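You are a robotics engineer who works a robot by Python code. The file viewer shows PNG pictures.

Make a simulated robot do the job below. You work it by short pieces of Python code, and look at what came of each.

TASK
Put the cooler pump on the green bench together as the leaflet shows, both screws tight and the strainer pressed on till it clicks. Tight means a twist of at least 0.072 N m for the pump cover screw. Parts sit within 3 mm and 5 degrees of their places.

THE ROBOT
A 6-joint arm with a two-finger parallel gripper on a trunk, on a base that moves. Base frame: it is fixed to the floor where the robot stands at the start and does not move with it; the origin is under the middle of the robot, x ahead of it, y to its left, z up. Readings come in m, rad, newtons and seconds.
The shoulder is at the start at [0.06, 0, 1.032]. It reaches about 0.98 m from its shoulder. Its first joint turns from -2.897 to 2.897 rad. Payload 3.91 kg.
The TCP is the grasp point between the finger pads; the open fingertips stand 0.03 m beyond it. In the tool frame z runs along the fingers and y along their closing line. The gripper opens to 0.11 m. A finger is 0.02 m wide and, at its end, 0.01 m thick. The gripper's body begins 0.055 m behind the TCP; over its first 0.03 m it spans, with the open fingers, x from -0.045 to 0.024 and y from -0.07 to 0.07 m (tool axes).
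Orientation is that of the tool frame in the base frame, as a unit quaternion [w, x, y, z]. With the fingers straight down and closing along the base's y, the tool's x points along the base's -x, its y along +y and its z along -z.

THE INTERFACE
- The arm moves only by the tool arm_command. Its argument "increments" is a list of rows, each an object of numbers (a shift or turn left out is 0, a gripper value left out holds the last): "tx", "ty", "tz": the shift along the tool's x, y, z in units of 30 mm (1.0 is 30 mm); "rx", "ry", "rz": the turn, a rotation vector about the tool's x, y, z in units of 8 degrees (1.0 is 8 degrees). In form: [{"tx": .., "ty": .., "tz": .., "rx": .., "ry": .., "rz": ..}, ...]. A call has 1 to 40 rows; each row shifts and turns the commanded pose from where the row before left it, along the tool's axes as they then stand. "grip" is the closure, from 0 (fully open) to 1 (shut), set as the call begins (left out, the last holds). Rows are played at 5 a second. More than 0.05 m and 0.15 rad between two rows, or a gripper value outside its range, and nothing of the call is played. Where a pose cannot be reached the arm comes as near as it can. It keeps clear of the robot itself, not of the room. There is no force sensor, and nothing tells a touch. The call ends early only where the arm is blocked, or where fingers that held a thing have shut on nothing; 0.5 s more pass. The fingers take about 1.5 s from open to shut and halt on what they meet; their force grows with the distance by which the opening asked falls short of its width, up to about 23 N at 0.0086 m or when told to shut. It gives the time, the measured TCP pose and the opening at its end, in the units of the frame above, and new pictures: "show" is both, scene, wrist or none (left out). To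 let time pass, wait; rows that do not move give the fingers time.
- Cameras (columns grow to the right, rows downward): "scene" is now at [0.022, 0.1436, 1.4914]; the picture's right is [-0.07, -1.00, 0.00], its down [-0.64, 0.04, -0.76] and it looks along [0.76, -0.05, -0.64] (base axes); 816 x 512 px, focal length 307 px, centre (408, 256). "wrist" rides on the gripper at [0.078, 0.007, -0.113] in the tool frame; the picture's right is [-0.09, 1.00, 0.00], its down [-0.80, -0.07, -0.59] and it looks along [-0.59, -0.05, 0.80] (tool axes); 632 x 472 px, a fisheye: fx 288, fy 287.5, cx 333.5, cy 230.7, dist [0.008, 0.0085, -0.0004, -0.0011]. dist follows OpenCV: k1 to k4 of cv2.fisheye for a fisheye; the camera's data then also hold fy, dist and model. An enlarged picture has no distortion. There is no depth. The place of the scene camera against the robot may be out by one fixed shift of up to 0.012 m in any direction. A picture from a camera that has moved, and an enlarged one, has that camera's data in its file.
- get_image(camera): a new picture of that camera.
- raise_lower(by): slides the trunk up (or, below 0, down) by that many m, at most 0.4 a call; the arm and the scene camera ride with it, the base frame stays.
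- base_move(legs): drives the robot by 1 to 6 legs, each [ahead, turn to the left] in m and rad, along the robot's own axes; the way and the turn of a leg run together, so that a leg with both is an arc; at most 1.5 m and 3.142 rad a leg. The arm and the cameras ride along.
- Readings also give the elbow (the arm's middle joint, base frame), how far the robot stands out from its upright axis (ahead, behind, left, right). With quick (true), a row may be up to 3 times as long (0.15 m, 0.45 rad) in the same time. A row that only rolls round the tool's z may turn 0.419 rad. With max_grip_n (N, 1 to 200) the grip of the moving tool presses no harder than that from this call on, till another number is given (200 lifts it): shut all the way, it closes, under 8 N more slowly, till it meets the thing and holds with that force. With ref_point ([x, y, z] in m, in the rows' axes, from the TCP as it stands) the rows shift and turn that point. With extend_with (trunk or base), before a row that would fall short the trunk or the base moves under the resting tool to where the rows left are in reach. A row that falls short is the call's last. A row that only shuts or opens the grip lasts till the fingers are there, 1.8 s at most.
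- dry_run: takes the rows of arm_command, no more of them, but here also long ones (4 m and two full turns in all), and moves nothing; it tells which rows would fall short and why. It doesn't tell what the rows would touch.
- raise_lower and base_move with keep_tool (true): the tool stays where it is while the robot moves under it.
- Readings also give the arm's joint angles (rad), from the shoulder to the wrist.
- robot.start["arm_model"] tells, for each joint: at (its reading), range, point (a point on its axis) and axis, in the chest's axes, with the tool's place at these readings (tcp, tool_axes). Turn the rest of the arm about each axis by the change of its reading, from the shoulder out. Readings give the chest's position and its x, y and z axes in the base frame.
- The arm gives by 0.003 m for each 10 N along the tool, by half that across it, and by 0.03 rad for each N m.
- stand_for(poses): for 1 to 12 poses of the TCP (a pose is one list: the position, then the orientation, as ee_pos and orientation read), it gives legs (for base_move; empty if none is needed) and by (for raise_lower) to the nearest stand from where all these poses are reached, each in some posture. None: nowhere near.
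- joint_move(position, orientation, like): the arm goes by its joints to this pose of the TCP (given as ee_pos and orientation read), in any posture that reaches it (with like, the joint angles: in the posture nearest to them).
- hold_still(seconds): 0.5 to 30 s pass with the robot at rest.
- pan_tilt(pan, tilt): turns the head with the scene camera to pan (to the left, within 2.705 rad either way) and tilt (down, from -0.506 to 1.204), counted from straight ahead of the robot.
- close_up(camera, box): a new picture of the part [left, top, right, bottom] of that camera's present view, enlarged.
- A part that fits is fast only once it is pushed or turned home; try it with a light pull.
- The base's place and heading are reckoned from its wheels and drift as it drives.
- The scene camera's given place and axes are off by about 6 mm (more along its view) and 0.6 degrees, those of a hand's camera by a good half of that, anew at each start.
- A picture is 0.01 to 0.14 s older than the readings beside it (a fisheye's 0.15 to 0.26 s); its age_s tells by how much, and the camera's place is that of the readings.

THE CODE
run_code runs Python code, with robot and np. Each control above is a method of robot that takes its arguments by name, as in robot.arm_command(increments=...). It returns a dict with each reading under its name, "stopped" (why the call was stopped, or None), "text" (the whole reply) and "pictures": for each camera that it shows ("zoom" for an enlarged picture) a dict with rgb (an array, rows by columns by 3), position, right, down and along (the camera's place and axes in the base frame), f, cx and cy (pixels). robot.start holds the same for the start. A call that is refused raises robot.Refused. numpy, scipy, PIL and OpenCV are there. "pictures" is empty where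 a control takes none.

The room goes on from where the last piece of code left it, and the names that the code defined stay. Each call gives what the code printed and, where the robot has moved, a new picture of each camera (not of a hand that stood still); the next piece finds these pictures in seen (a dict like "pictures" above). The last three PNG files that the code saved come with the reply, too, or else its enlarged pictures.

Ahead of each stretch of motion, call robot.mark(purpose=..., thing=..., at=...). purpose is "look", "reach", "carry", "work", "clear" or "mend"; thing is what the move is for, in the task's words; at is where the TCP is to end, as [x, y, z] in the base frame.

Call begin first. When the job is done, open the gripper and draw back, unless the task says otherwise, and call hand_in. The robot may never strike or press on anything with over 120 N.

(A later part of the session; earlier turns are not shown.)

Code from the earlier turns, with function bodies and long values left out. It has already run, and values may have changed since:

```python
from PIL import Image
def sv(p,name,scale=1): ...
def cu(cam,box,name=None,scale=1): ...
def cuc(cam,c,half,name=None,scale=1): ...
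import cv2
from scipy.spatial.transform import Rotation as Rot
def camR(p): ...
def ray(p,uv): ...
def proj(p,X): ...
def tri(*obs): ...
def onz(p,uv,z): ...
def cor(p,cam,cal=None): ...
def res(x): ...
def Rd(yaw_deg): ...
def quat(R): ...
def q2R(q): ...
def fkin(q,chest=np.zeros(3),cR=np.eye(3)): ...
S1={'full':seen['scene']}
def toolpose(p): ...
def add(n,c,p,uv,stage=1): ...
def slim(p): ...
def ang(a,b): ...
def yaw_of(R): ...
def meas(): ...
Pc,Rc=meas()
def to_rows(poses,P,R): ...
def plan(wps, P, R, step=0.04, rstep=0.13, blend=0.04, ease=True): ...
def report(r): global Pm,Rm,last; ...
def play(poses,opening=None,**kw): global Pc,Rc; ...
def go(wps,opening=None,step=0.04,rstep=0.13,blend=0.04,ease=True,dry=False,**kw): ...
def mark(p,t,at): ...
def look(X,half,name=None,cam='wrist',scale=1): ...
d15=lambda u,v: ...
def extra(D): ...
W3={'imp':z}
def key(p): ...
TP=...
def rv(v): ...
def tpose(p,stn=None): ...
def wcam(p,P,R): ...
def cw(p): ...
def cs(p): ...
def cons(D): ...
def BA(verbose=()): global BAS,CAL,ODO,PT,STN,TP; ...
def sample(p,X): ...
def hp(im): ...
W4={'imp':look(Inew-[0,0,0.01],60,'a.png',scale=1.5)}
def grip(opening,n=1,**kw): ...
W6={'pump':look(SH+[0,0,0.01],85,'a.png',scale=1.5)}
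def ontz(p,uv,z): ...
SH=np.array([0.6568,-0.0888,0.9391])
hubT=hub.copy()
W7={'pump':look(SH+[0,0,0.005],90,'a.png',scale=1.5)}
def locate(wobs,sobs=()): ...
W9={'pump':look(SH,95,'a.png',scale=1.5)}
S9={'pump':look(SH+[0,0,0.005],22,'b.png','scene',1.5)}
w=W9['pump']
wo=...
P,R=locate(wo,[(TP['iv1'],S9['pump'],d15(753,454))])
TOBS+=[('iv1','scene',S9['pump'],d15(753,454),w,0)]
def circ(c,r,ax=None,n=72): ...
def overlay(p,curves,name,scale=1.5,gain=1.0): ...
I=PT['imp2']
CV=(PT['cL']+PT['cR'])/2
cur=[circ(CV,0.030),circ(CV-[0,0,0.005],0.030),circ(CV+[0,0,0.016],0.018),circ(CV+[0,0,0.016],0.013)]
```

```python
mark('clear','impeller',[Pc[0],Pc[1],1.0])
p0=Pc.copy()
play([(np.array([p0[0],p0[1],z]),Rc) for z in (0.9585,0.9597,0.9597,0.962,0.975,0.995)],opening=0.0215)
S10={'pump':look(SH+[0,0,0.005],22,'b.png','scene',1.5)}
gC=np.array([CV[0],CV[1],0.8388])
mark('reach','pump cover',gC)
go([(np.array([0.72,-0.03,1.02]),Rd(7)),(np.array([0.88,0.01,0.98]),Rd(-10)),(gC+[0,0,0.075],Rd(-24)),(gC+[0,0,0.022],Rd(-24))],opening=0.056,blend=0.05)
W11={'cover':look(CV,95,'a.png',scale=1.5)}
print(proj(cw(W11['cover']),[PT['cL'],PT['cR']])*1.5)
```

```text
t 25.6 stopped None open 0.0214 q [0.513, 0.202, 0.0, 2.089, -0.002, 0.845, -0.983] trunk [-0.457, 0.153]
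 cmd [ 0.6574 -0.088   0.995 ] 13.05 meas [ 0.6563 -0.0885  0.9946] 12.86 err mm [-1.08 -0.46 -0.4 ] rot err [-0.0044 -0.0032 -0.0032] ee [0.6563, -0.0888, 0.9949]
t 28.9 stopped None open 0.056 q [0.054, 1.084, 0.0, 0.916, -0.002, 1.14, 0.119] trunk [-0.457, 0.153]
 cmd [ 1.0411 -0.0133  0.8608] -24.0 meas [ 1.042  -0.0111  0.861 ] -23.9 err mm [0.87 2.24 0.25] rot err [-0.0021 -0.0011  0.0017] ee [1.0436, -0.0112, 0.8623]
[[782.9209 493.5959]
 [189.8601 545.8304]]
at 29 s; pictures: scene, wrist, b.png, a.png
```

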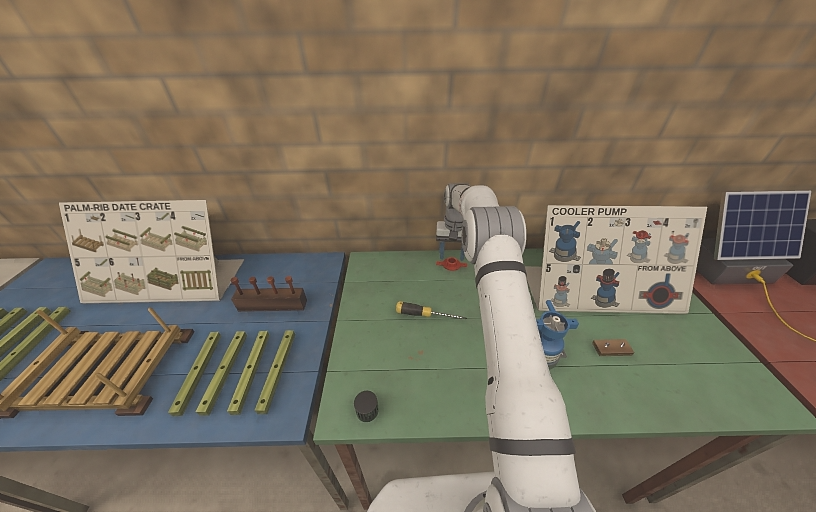

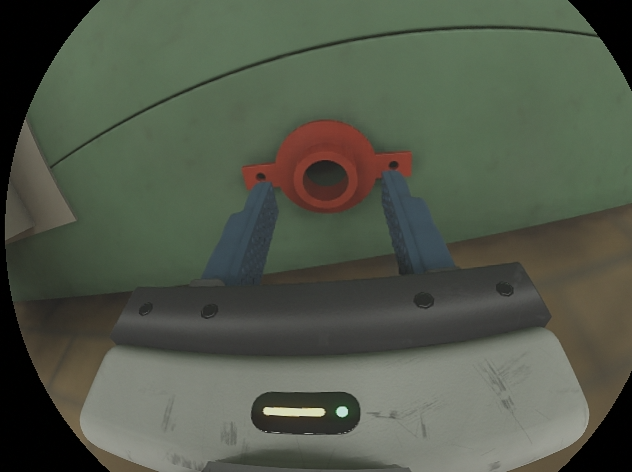

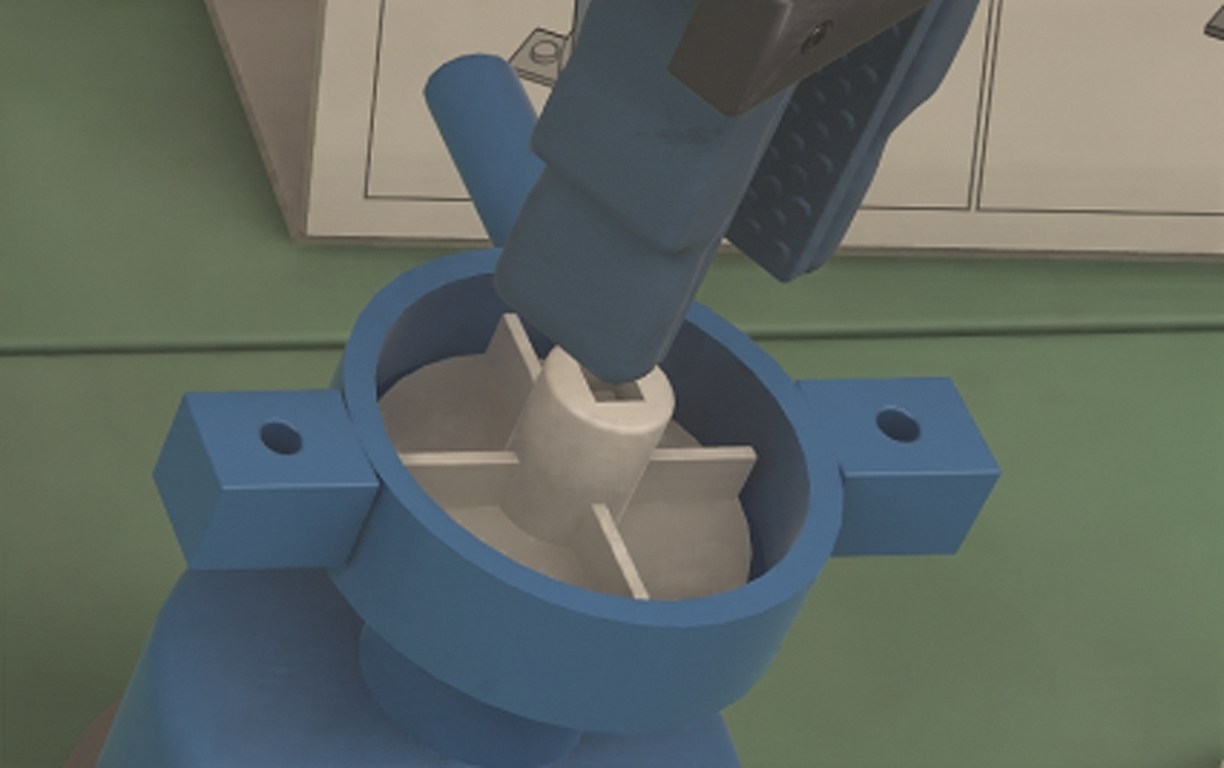

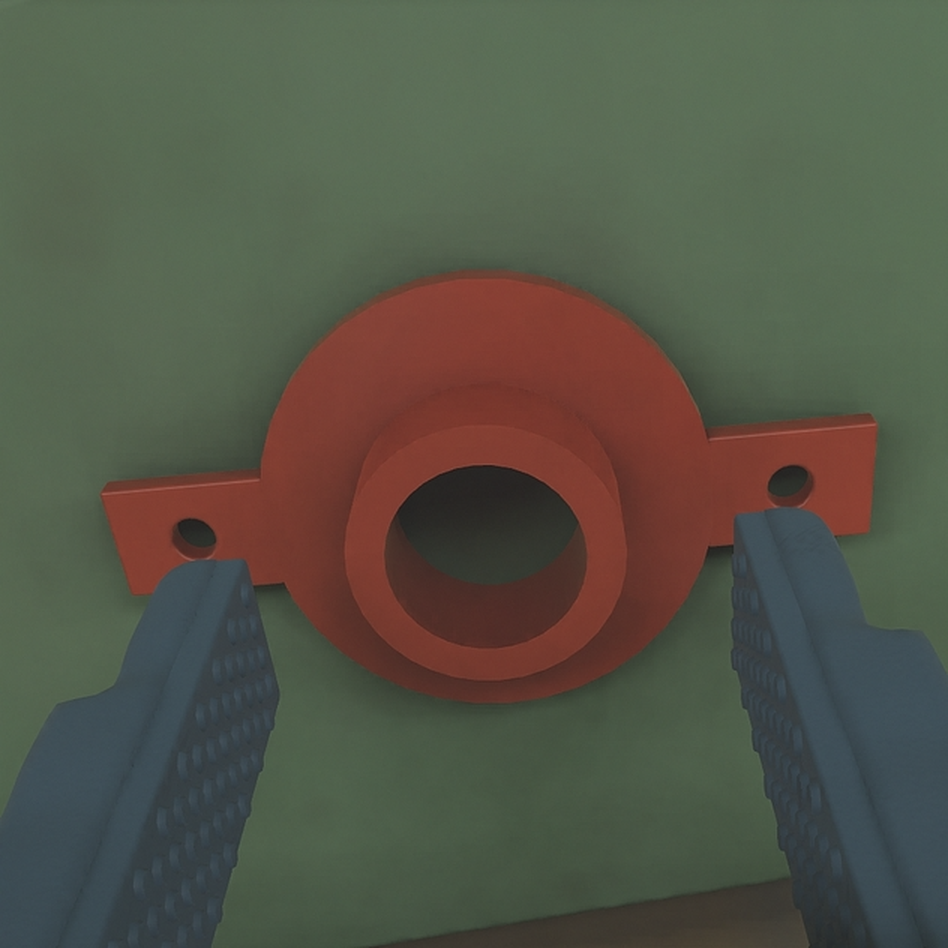

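```python
w=W11['cover']
wo=[('cL',w,d15(790,486)),('cR',w,d15(194.5,539))]
P,R=locate(wo); print(P,P-Pc)
for n,p,uv in wo: add(n,'wrist',p,uv)
e=P-Pc
go([(gC-e*[0.8,0.6,0.5],Rc)],step=0.015,opening=0.048)
W12={'cover':look(CV,100,'a.png',scale=1.5)}
print(proj(cw(W12['cover']),[PT['cL'],PT['cR'],CV+[0,0,0.014],Pm+Rm@[0,0,Pm[2]-CV[2]-0.014]])*1.5)
```

```text
locate [ 0.0005 -0.0012  0.0001 -0.0005 -0.0003 -0.0003] sd [0.0003 0.0002 0.0005 0.0029 0.0029 0.0024] cost 0.9
[ 1.0425 -0.0122  0.8612] [0.0014 0.0011 0.0004]
t 30.3 stopped None open 0.0467 q [0.058, 1.108, 0.0, 0.929, -0.002, 1.103, 0.117] trunk [-0.457, 0.153]
 cmd [ 1.04   -0.014   0.8386] -24.0 meas [ 1.0407 -0.013   0.8391] -23.91 err mm [0.68 0.95 0.52] rot err [-0.0033 -0.0003  0.0016] ee [1.0399, -0.013, 0.8391]
[[803.7007 478.306 ]
 [167.7677 531.6868]
 [479.1837 562.6201]
 [479.0792 559.172 ]]
at 30 s; pictures: scene, wrist, a.png
```

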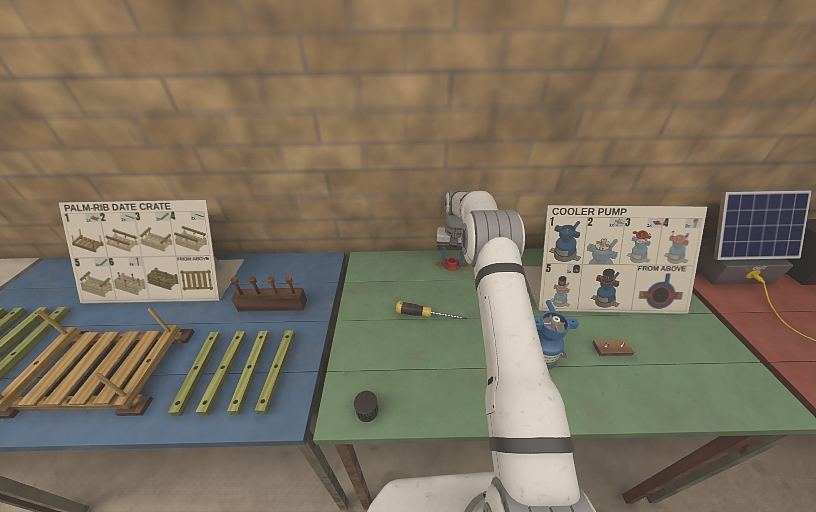

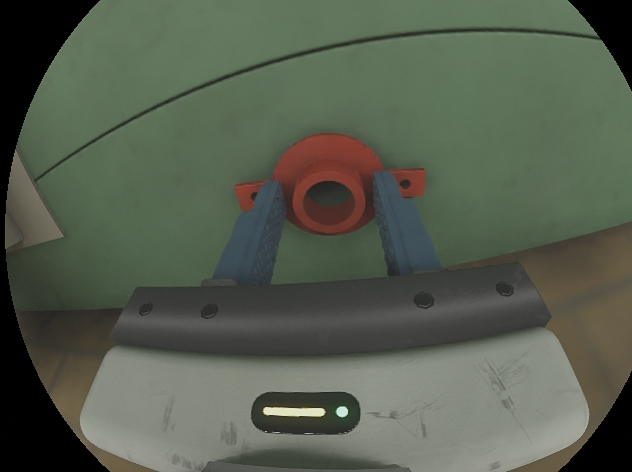

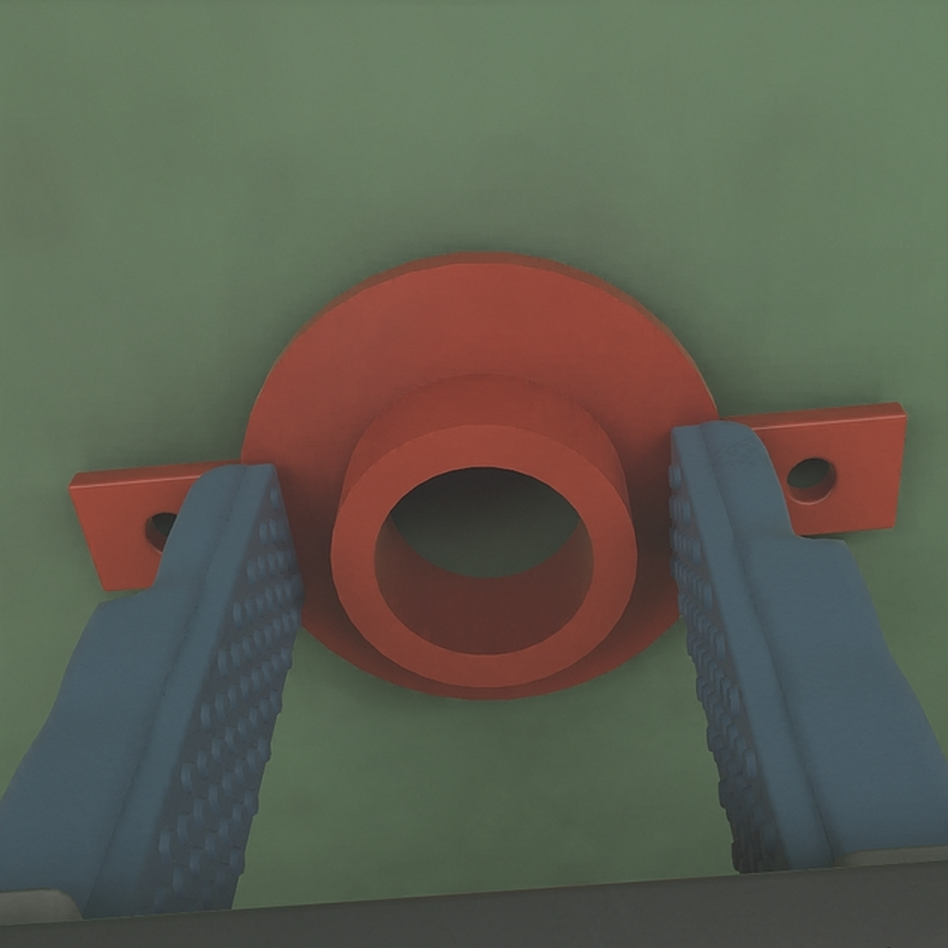

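```python
r=grip(0.0,max_grip_n=14)
assert 0.031<r['opening']<0.038
W13={'cover':look(CV,100)}
SH=(PT['holeL']+PT['holeR'])/2; yawP=ang(PT['holeR'],PT['holeL'])-90; print(SH,yawP)
mark('carry','pump cover',[SH[0],SH[1],0.970])
go([(Pc+[-0.005,0,0.07],Rc),(np.array([0.86,0.0,1.0]),Rd(-20)),(np.array([SH[0]+0.005,SH[1]+0.004,1.035]),Rd(yawP)),(np.array([SH[0]+0.0003,SH[1]+0.001,0.992]),Rd(yawP))],blend=0.05)
W14={'pump':look(SH+[0,0,0.012],95,'a.png',scale=1.5)}
S14={'pump':look(SH+[0,0,0.015],22,'b.png','scene',1.5)}
print(proj(cw(W14['pump']),[PT[n] for n in('holeL','holeR','eLn','eRn','sdtip','leaf')])*1.5)
```

```text
t 31.5 stopped None open 0.0354 q [0.058, 1.108, 0.0, 0.929, -0.003, 1.105, 0.117] trunk [-0.457, 0.153]
 cmd [ 1.04   -0.014   0.8386] -24.0 meas [ 1.0406 -0.0129  0.839 ] -23.9 err mm [0.57 1.08 0.34] rot err [-0.0031  0.0007  0.0017] ee [1.0397, -0.0129, 0.8389]
[ 0.6565 -0.0888  0.9333] -16.805497648610455
t 35.2 stopped None open 0.0353 q [0.513, 0.208, 0.0, 2.091, -0.007, 0.843, -0.454] trunk [-0.457, 0.153]
 cmd [ 0.6568 -0.0878  0.992 ] -16.81 meas [ 0.6558 -0.0891  0.993 ] -17.11 err mm [-1.02 -1.29  1.04] rot err [-0.0039  0.0037 -0.0053] ee [0.6573, -0.0876, 0.991]
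[[ 774.7173  446.2429]
 [ 190.5496  501.0113]
 [ 853.6245  385.2291]
 [ 105.5637  456.6957]
 [1159.6218  606.7639]
 [ 353.8682  766.453 ]]
at 35 s; pictures: scene, wrist, a.png, b.png
```

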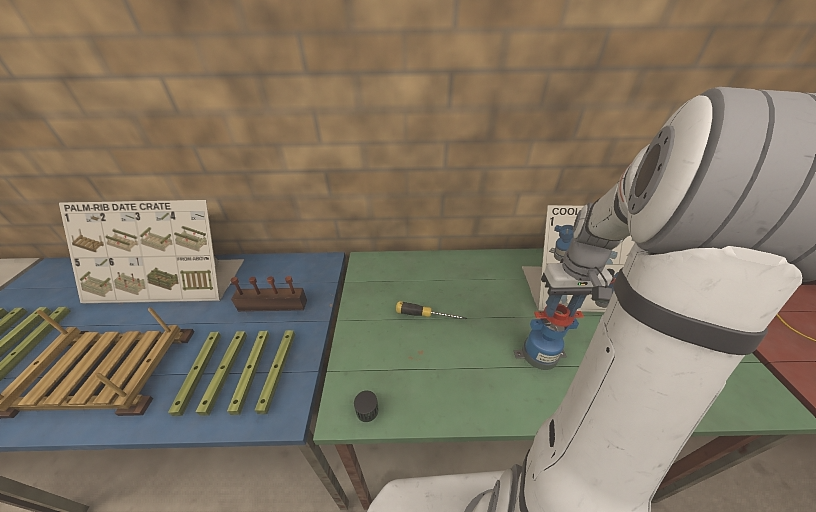

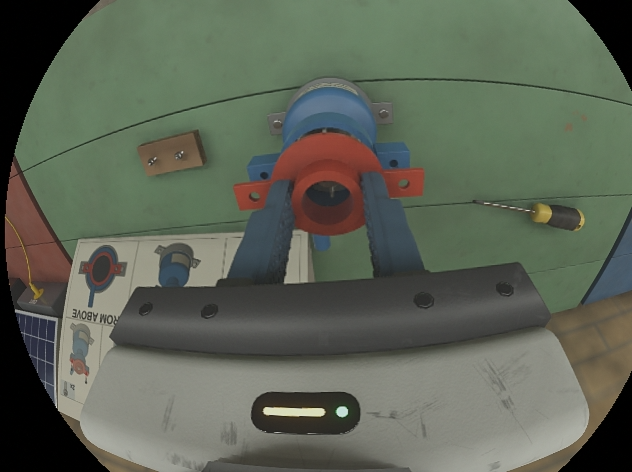

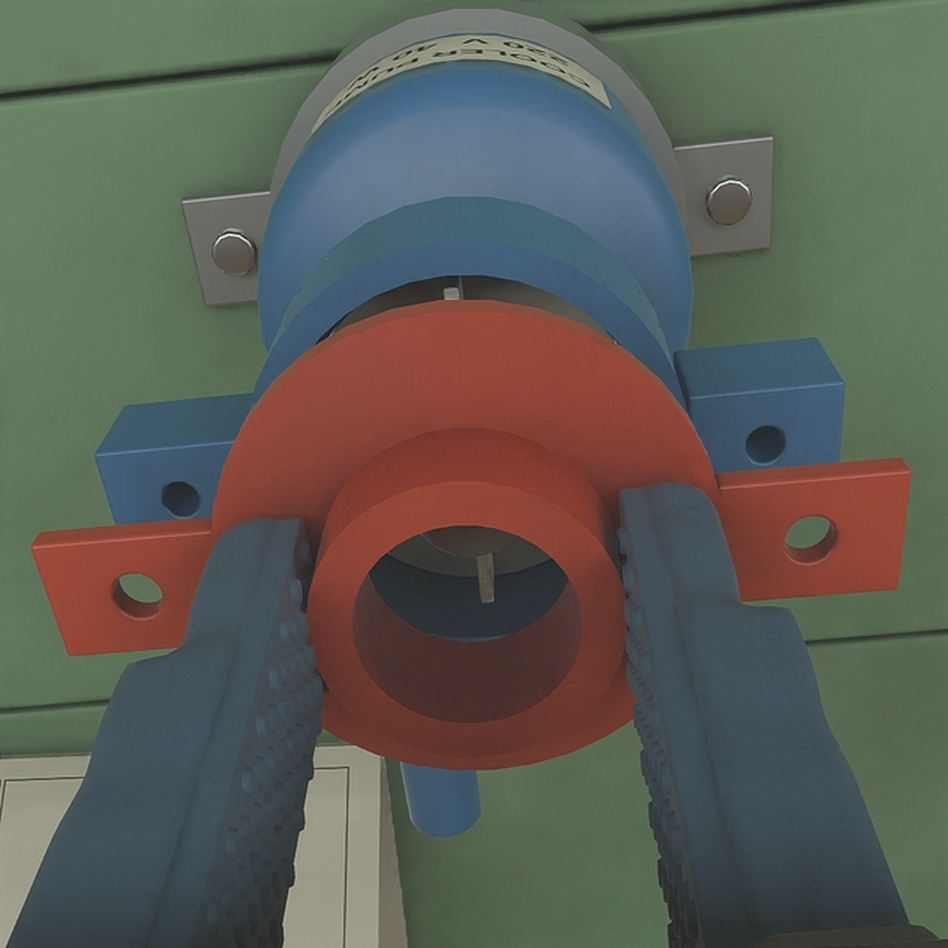

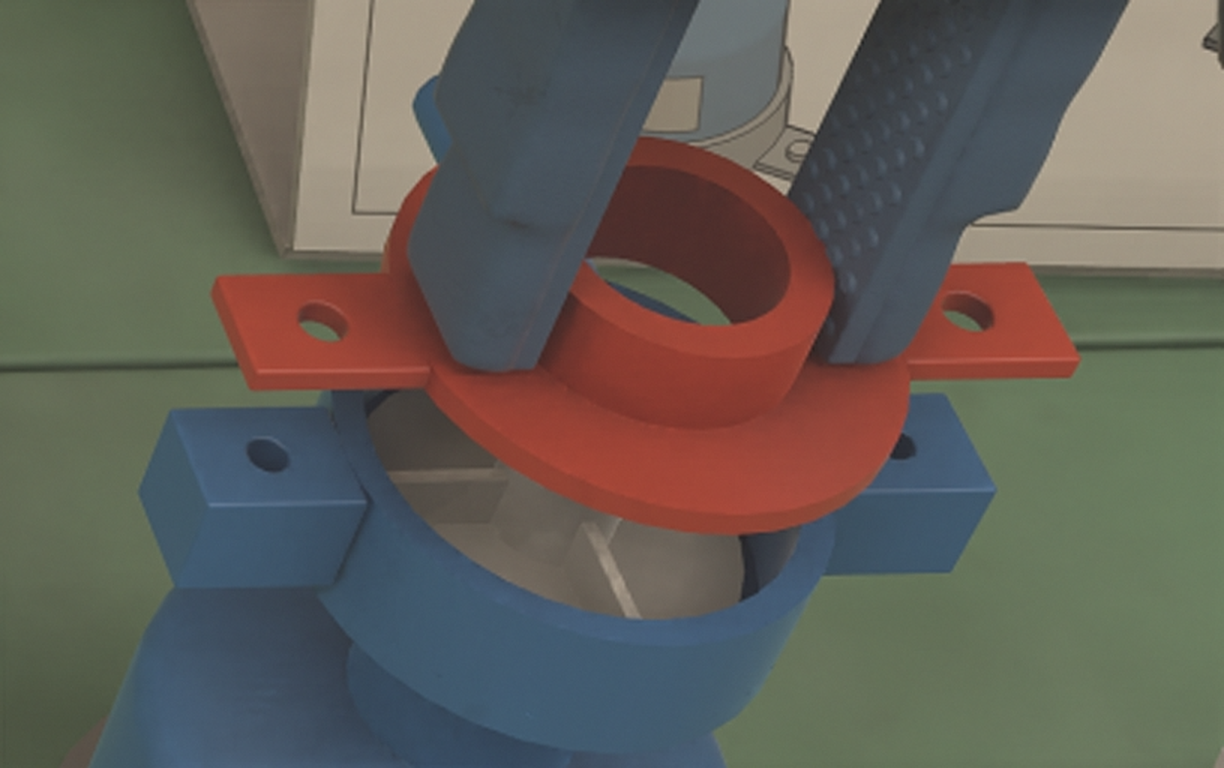

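```python
w=W14['pump']; s_=S14['pump']
wo=[(n,w,d15(*uv)) for n,uv in zip(('holeL','holeR','eLn','eRn','leaf'),[(766,444),(181,499),(845,383),(95,455),(349,767)])]
for n,p,uv in wo: add(n,'wrist',p,uv)
add('pL','wrist',w,d15(774,140)); add('pR','wrist',w,d15(182,202))
add('pL','wrist',W6['pump'],d15(757,331)); add('pR','wrist',W6['pump'],d15(208,54))
add('pL','wrist',W7['pump'],d15(794,270)); add('pL','wrist',W9['pump'],d15(807,221))
TP['tcL']=np.array([0,0.041,0.033]);TP['tcR']=np.array([0,-0.041,0.033])
TOBS+=[('tcL','wrist',w,d15(810.5,539.5),w,0),('tcL','scene',s_,d15(323,321.5),w,0),('tcR','wrist',w,d15(136.5,596),w,0),('tcR','scene',s_,d15(968.5,311.5),w,0)]
add('holeL','scene',s_,d15(268,455))
BA(['holeL','holeR','tcL','tcR','pL','pR'])
P,R=tpose(w); a,b=P+R@TP['tcL'],P+R@TP['tcR']; SH=(PT['holeL']+PT['holeR'])/2
print(a-PT['holeL'],b-PT['holeR'],ang(b,a)-ang(PT['holeR'],PT['holeL']),Rot.from_matrix(R@Rc.T).as_rotvec(),P-Pc)
c=(a+b)/2
overlay(cs(s_),[circ(c,0.0305),circ(c+[0,0,0.014],0.018)],'b.png'); overlay(cw(w),[circ(c,0.0305),circ(c+[0,0,0.014],0.018)],'a.png')
```

```text
cost 60.78758527503357 n 260
[-0.0052 -0.0029 -0.0182 -0.002  -0.0081  0.0083] [0.0009 0.0009 0.001  0.0008 0.001  0.0011]
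[ 0.0027 -0.0023  0.0093 -0.0066 -0.0031  0.0077] [0.0003 0.0006 0.0007 0.0012 0.0013 0.0012]
 stn [0.3453 0.0798 1.319 ] [-0.0009 -0.0005  0.0002 -0.0003  0.0012 -0.0005] [0.0004 0.0004 0.0004 0.001  0.0011 0.001 ]
 stn [0.6463 0.2095 1.3186] [ 0.0001  0.0001  0.0003 -0.0002  0.001   0.0003] [0.0004 0.0004 0.0004 0.001  0.0011 0.0009]
 stn [ 0.5801 -0.1015  1.1376] [-0.0004 -0.      0.0005  0.0005 -0.0006 -0.0008] [0.0003 0.0004 0.0003 0.0011 0.0011 0.001 ]
 stn [ 0.5794 -0.0974  1.0993] [ 0.0004  0.0001 -0.0005  0.0014 -0.0003 -0.0002] [0.0003 0.0003 0.0004 0.0014 0.0013 0.0012]
 stn [ 0.5794 -0.0981  1.0733] [ 0.0001 -0.0002  0.      0.001  -0.0012  0.0004] [0.0003 0.0003 0.0003 0.0014 0.0013 0.0012]
 stn [ 0.5839 -0.0588  1.1062] [ 0.0007  0.0008 -0.0002  0.0008  0.0006  0.0006] [0.0003 0.0004 0.0004 0.0016 0.0014 0.0014]
 stn [1.0209 0.2116 1.    ] [-0.0005 -0.0002  0.0009 -0.0055  0.0008  0.0002] [0.0004 0.0004 0.0004 0.0014 0.0019 0.0014]
 stn [1.0189 0.2112 0.9581] [-0.     -0.0006 -0.0008  0.0026 -0.0006 -0.0007] [0.0004 0.0004 0.0004 0.0015 0.002  0.0015]
 stn [1.017  0.1256 0.9583] [ 0.0003  0.0012 -0.0008  0.0012 -0.0004 -0.0002] [0.0004 0.0005 0.0005 0.0018 0.002  0.0016]
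 stn [0.9736 0.0274 0.9739] [ 0.0003 -0.0009  0.0002 -0.0004 -0.0002 -0.0001] [0.0004 0.0004 0.0005 0.002  0.002  0.0018]
holeL [ 0.6682 -0.0496  0.9333] [0.0005 0.0004 0.0008] res [0.4 0.9 0.3 0.4 0.1 0.4 0.3 0.8 0.7 0.2]
holeR [ 0.6445 -0.1283  0.9334] [0.0005 0.0004 0.0008] res [0.7 0.7 0.5 0.7 0.5 0.4 0.7 0.2 0.1 0.6]
pL [ 0.6641 -0.0241  0.8039] [0.001  0.0008 0.003 ] res [0.7 0.4 0.6 0.2]
pR [ 0.6265 -0.1472  0.8044] [0.0007 0.0008 0.0033] res [0.2 0.2]
tcL [0.0002 0.041  0.0314] [0.0006 0.0003 0.001 ] res [0.7 0.9]
tcR [-0.0002 -0.0417  0.0324] [0.001  0.0007 0.0016] res [0.5 0.7]
[-0.      0.0004  0.028 ] [-0.0002 -0.0001  0.0273] -0.03385183813533388 [-0.0031  0.0043 -0.0047] [-0.0003 -0.0004  0.0009]
at 35 s; pictures: b.png, a.png
```

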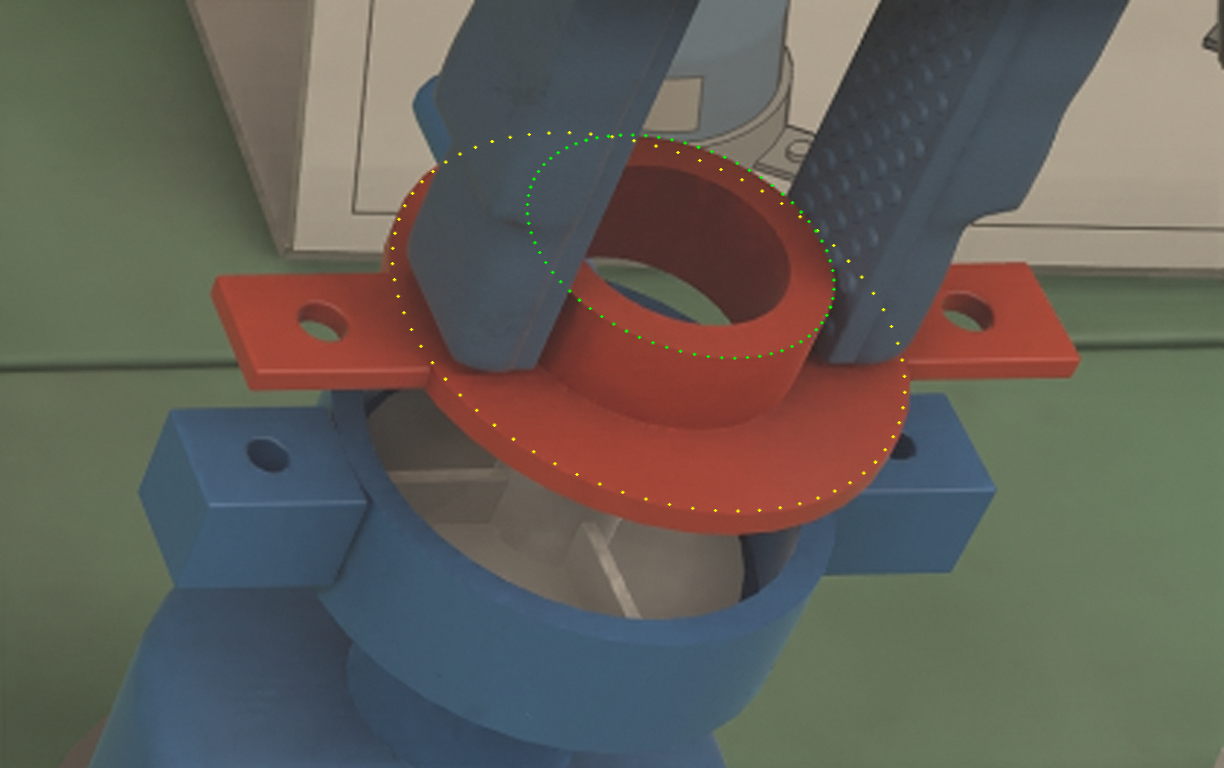

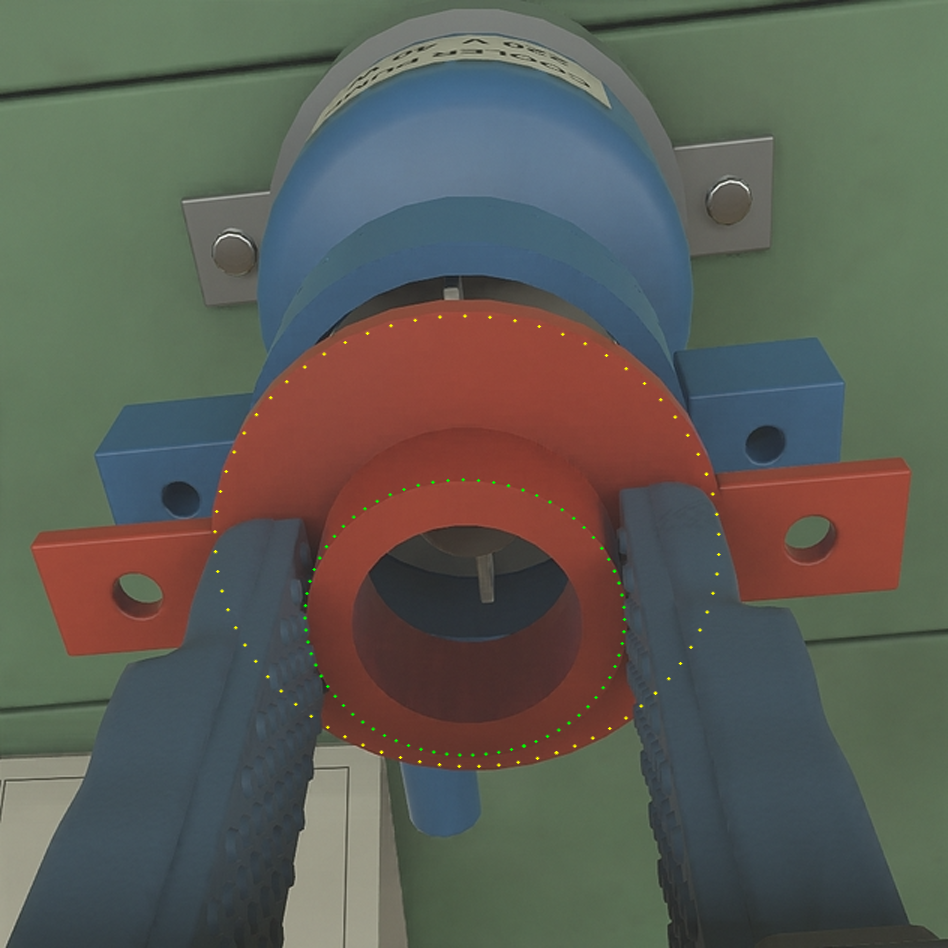

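```python
go([(Pc+[0,-0.0003,-0.0195],Rc)],step=0.012)
W15={'pump':look(SH+[0,0,0.005],100,'a.png',scale=1.5)}
S15={'pump':look(SH+[0,0,0.005],22,'b.png','scene',1.5)}
print(proj(cw(W15['pump']),[PT[n] for n in('eLn','eRn','pL','pR','leaf')])*1.5)
print(proj(cs(S15['pump']),[Pm+Rm@TP['tcL'],Pm+Rm@TP['tcR']])*1.5)
```

```text
t 36.4 stopped None open 0.0353 q [0.511, 0.241, 0.0, 2.11, -0.007, 0.792, -0.454] trunk [-0.457, 0.153]
 cmd [ 0.6568 -0.0881  0.9725] -16.81 meas [ 0.6579 -0.0876  0.9732] -16.96 err mm [1.12 0.51 0.66] rot err [-0.002   0.004  -0.0027] ee [0.6578, -0.0886, 0.9734]
[[878.1449 402.0233]
 [ 92.5875 473.8734]
 [794.812  135.5624]
 [197.7075 197.3042]
 [369.1321 755.1319]]
[[287.8327 375.1372]
 [919.6732 365.5994]]
at 36 s; pictures: scene, wrist, a.png, b.png
```

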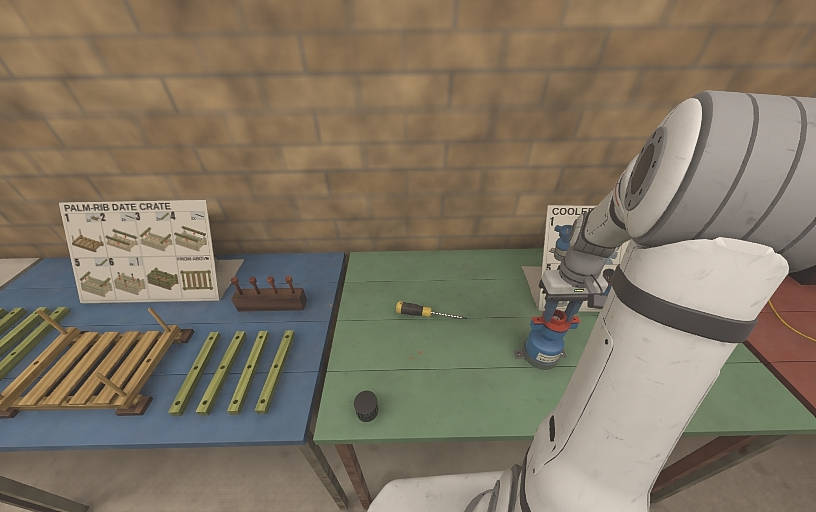

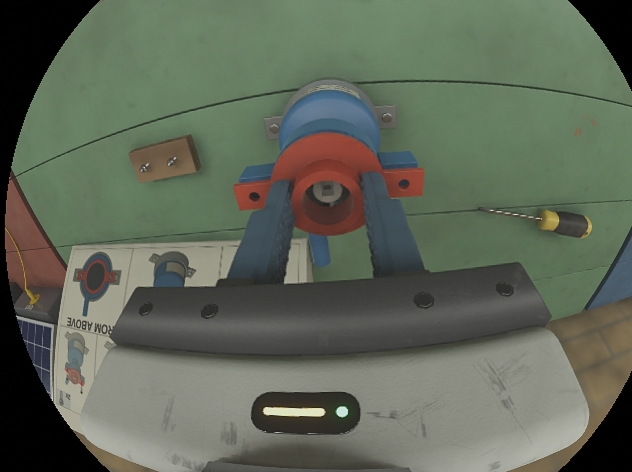

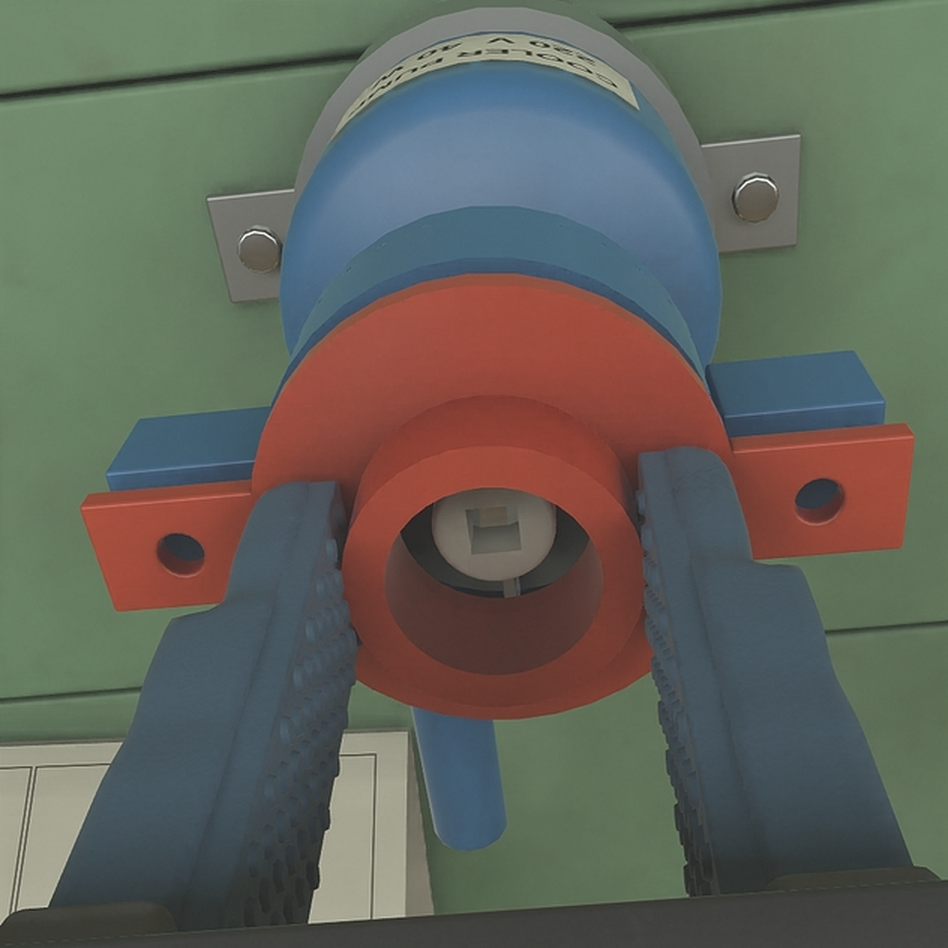

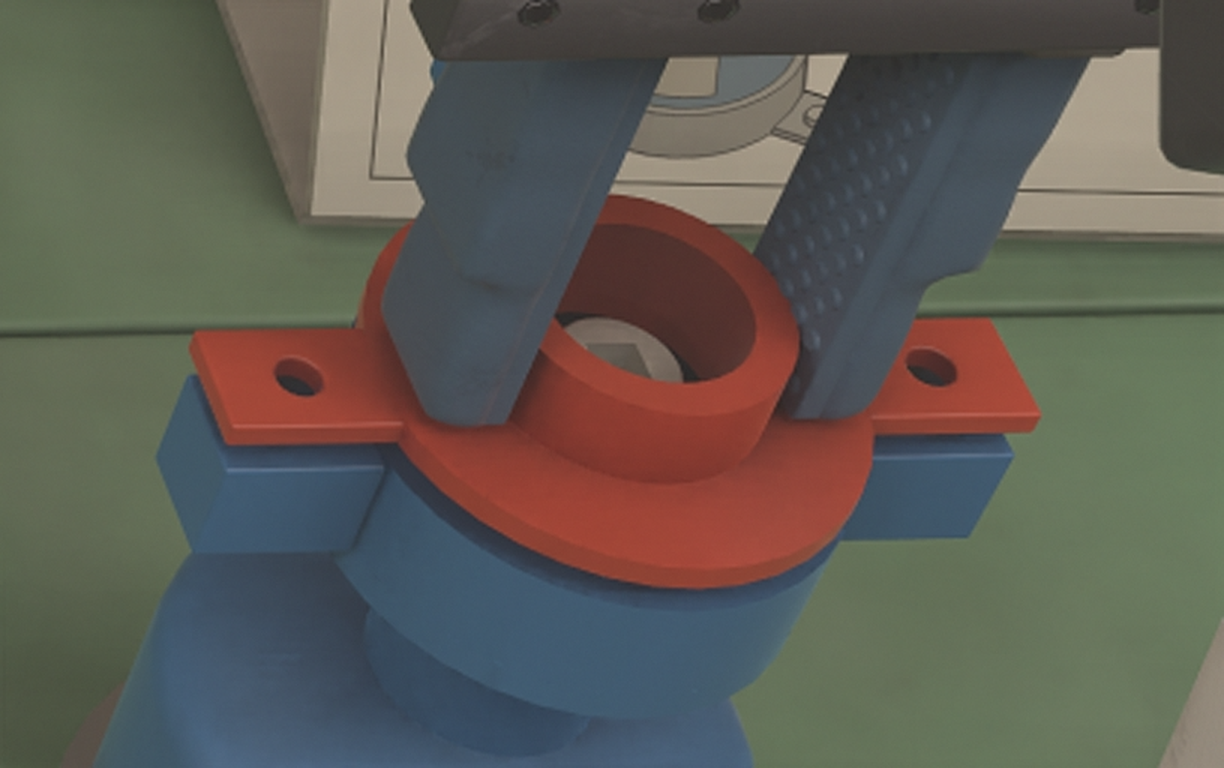

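```python
w=W15['pump']; s_=S15['pump']
wo=[(n,w,d15(*uv)) for n,uv in zip(('eLn','eRn','pL','pR'),[(885,402),(106,474),(801,137),(206,198)])]
P,R=locate(wo,[(TP['tcL'],s_,d15(299.5,376)),(TP['tcR'],s_,d15(932,367))])
a,b=P+R@TP['tcL'],P+R@TP['tcR']; e=(a+b)/2-SH; dy=ang(b,a)-ang(PT['holeR'],PT['holeL'])
print(a-PT['holeL'],b-PT['holeR'],dy)
if np.linalg.norm(e[:2])<0.0015:
    mark('work','pump cover',Pc-[e[0],e[1],e[2]-0.004+0.002])
    Rn=Rd(yaw_of(Rc)-dy)
    go([(Pc-[e[0],e[1],0.001],Rn),(Pc-[e[0],e[1],e[2]-0.004+0.0025],Rn)],step=0.003,blend=0.0005)
    W16={'pump':look(SH+[0,0,0.005],100,'a.png',scale=1.5)}
    S16={'pump':look(SH+[0,0,0.005],20,'b.png','scene',1.5)}
    print(proj(cw(W16['pump']),[PT[n] for n in('eLn','eRn','pL','pR','leaf')])*1.5)
    print(proj(cs(S16['pump']),[PT['holeL']+[0,0,0.004],PT['holeR']+[0,0,0.004]])*1.5)
```

```text
locate [-0.0008 -0.0009  0.0008 -0.0016  0.0003 -0.0007] sd [0.0002 0.0002 0.0003 0.0016 0.0016 0.0017] cost 2.9
[0.0006 0.0002 0.0091] [ 0.0005 -0.0003  0.0084] 0.04113109538792514
t 37.8 stopped None open 0.0354 q [0.513, 0.248, 0.0, 2.117, -0.003, 0.777, -0.457] trunk [-0.457, 0.153]
 cmd [ 0.6563 -0.0881  0.9653] -16.85 meas [ 0.6561 -0.0882  0.9678] -17.03 err mm [-0.18 -0.09  2.53] rot err [-0.0023  0.0011 -0.0031] ee [0.6572, -0.087, 0.9681]
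[[888.7576 392.5989]
 [ 76.9755 466.6635]
 [795.9988 106.6177]
 [184.1375 170.3624]
 [359.836  735.6998]]
[[262.44   403.2027]
 [950.2147 389.6624]]
at 38 s; pictures: scene, wrist, a.png, b.png
```

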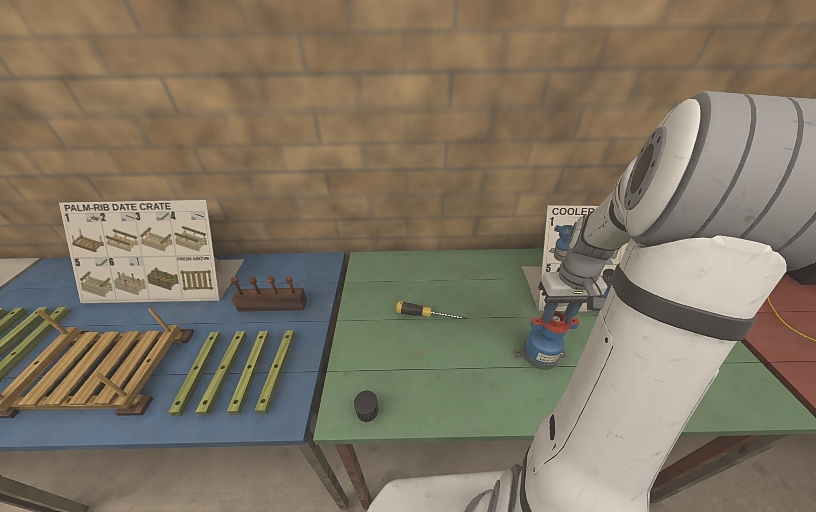

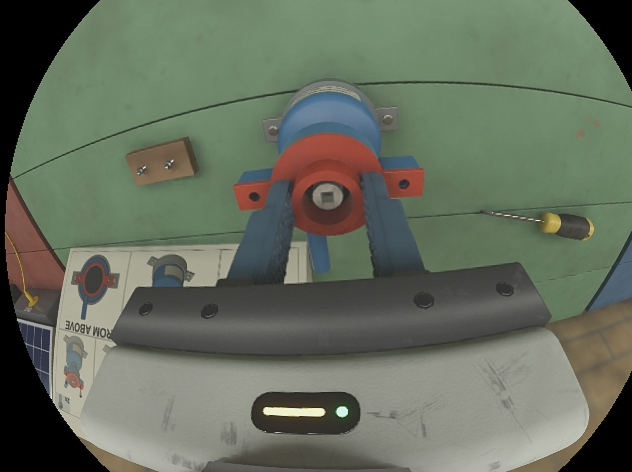

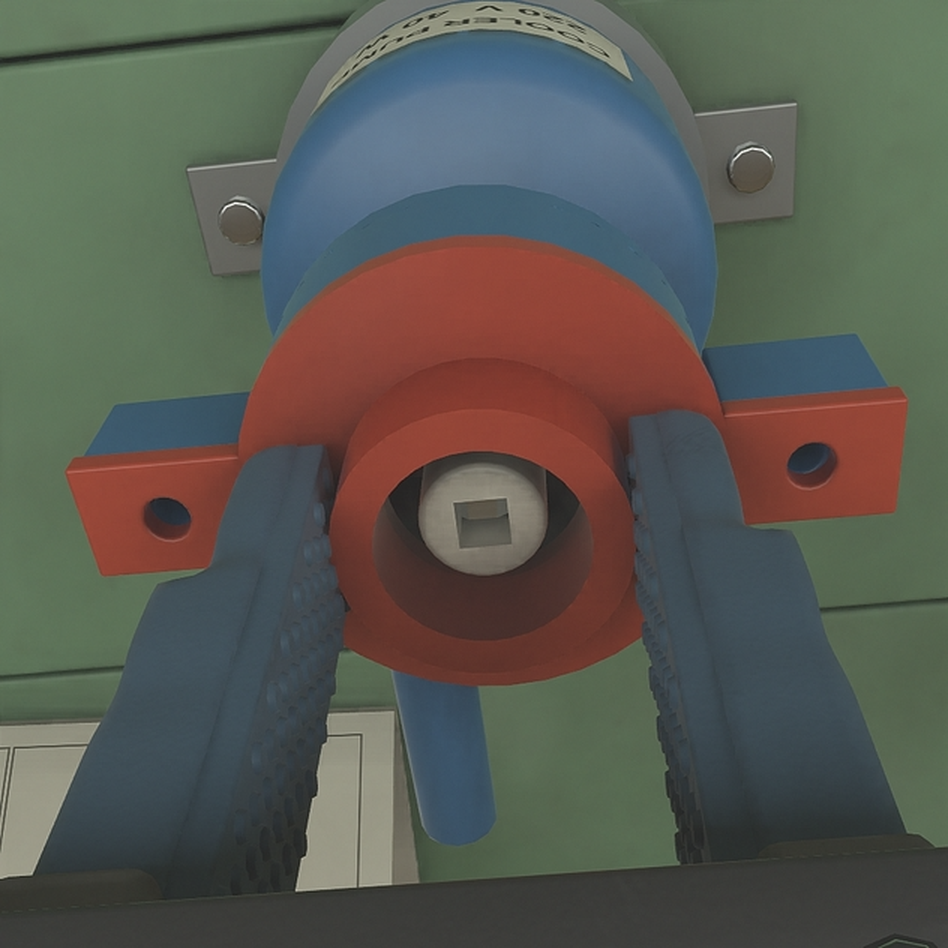

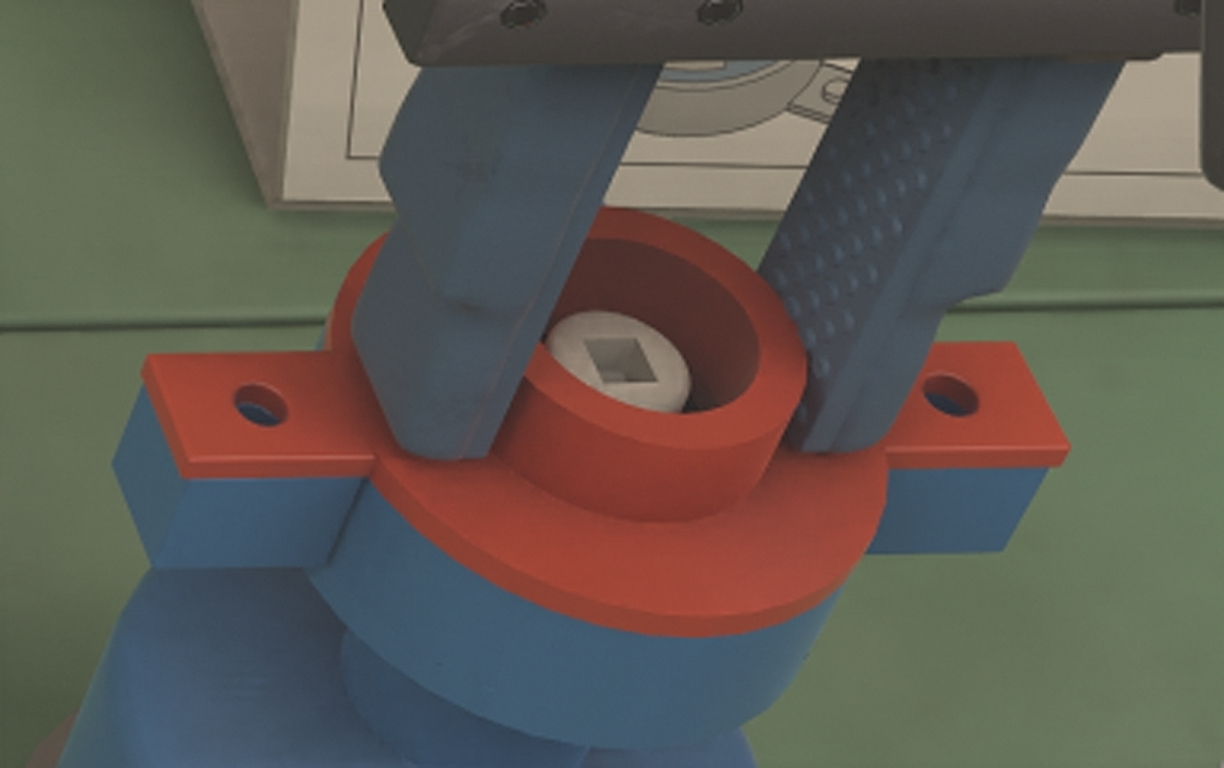

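```python
w=W16['pump']
W16['screws']=look((PT['scrL']+PT['scrR'])/2,26,'a.png',scale=1.5)
W16['sd']=cuc('wrist',(538,222),60,'c.png',1.5)
P,R=locate([('pL',w,d15(797,105)),('pR',w,d15(186,169)),('leaf',w,d15(362,735)),(PT['holeL']+[0,0,0.004],w,d15(812,466)),(PT['holeR']+[0,0,0.004],w,d15(167,519))])
cur=[]
for n in('scrL','scrR'):
    c=PT[n]; cur+=[circ(c,0.0035,n=30),circ(c-[0,0,0.001],0.00475,n=30),circ(c-[0,0,0.004],0.00475,n=30),circ([c[0],c[1],PT['bt2'][2]],0.0025,n=20),circ(c,0.0001,n=2)]
overlay(cw(W16['screws']),cur,'a.png'); overlay(cs(S1['screws']),cur,'b.png')
print(PT['scrL'],PT['scrR'],PT['bt2'])
```

```text
locate [ 0.0005 -0.0006  0.0007  0.0011  0.0025  0.0009] sd [0.0002 0.0002 0.0003 0.0014 0.0014 0.0016] cost 3.5
[ 0.6168 -0.2542  0.826 ] [ 0.6052 -0.2924  0.8261] [ 0.6042 -0.228   0.8144]
at 38 s; pictures: c.png, a.png, b.png
```

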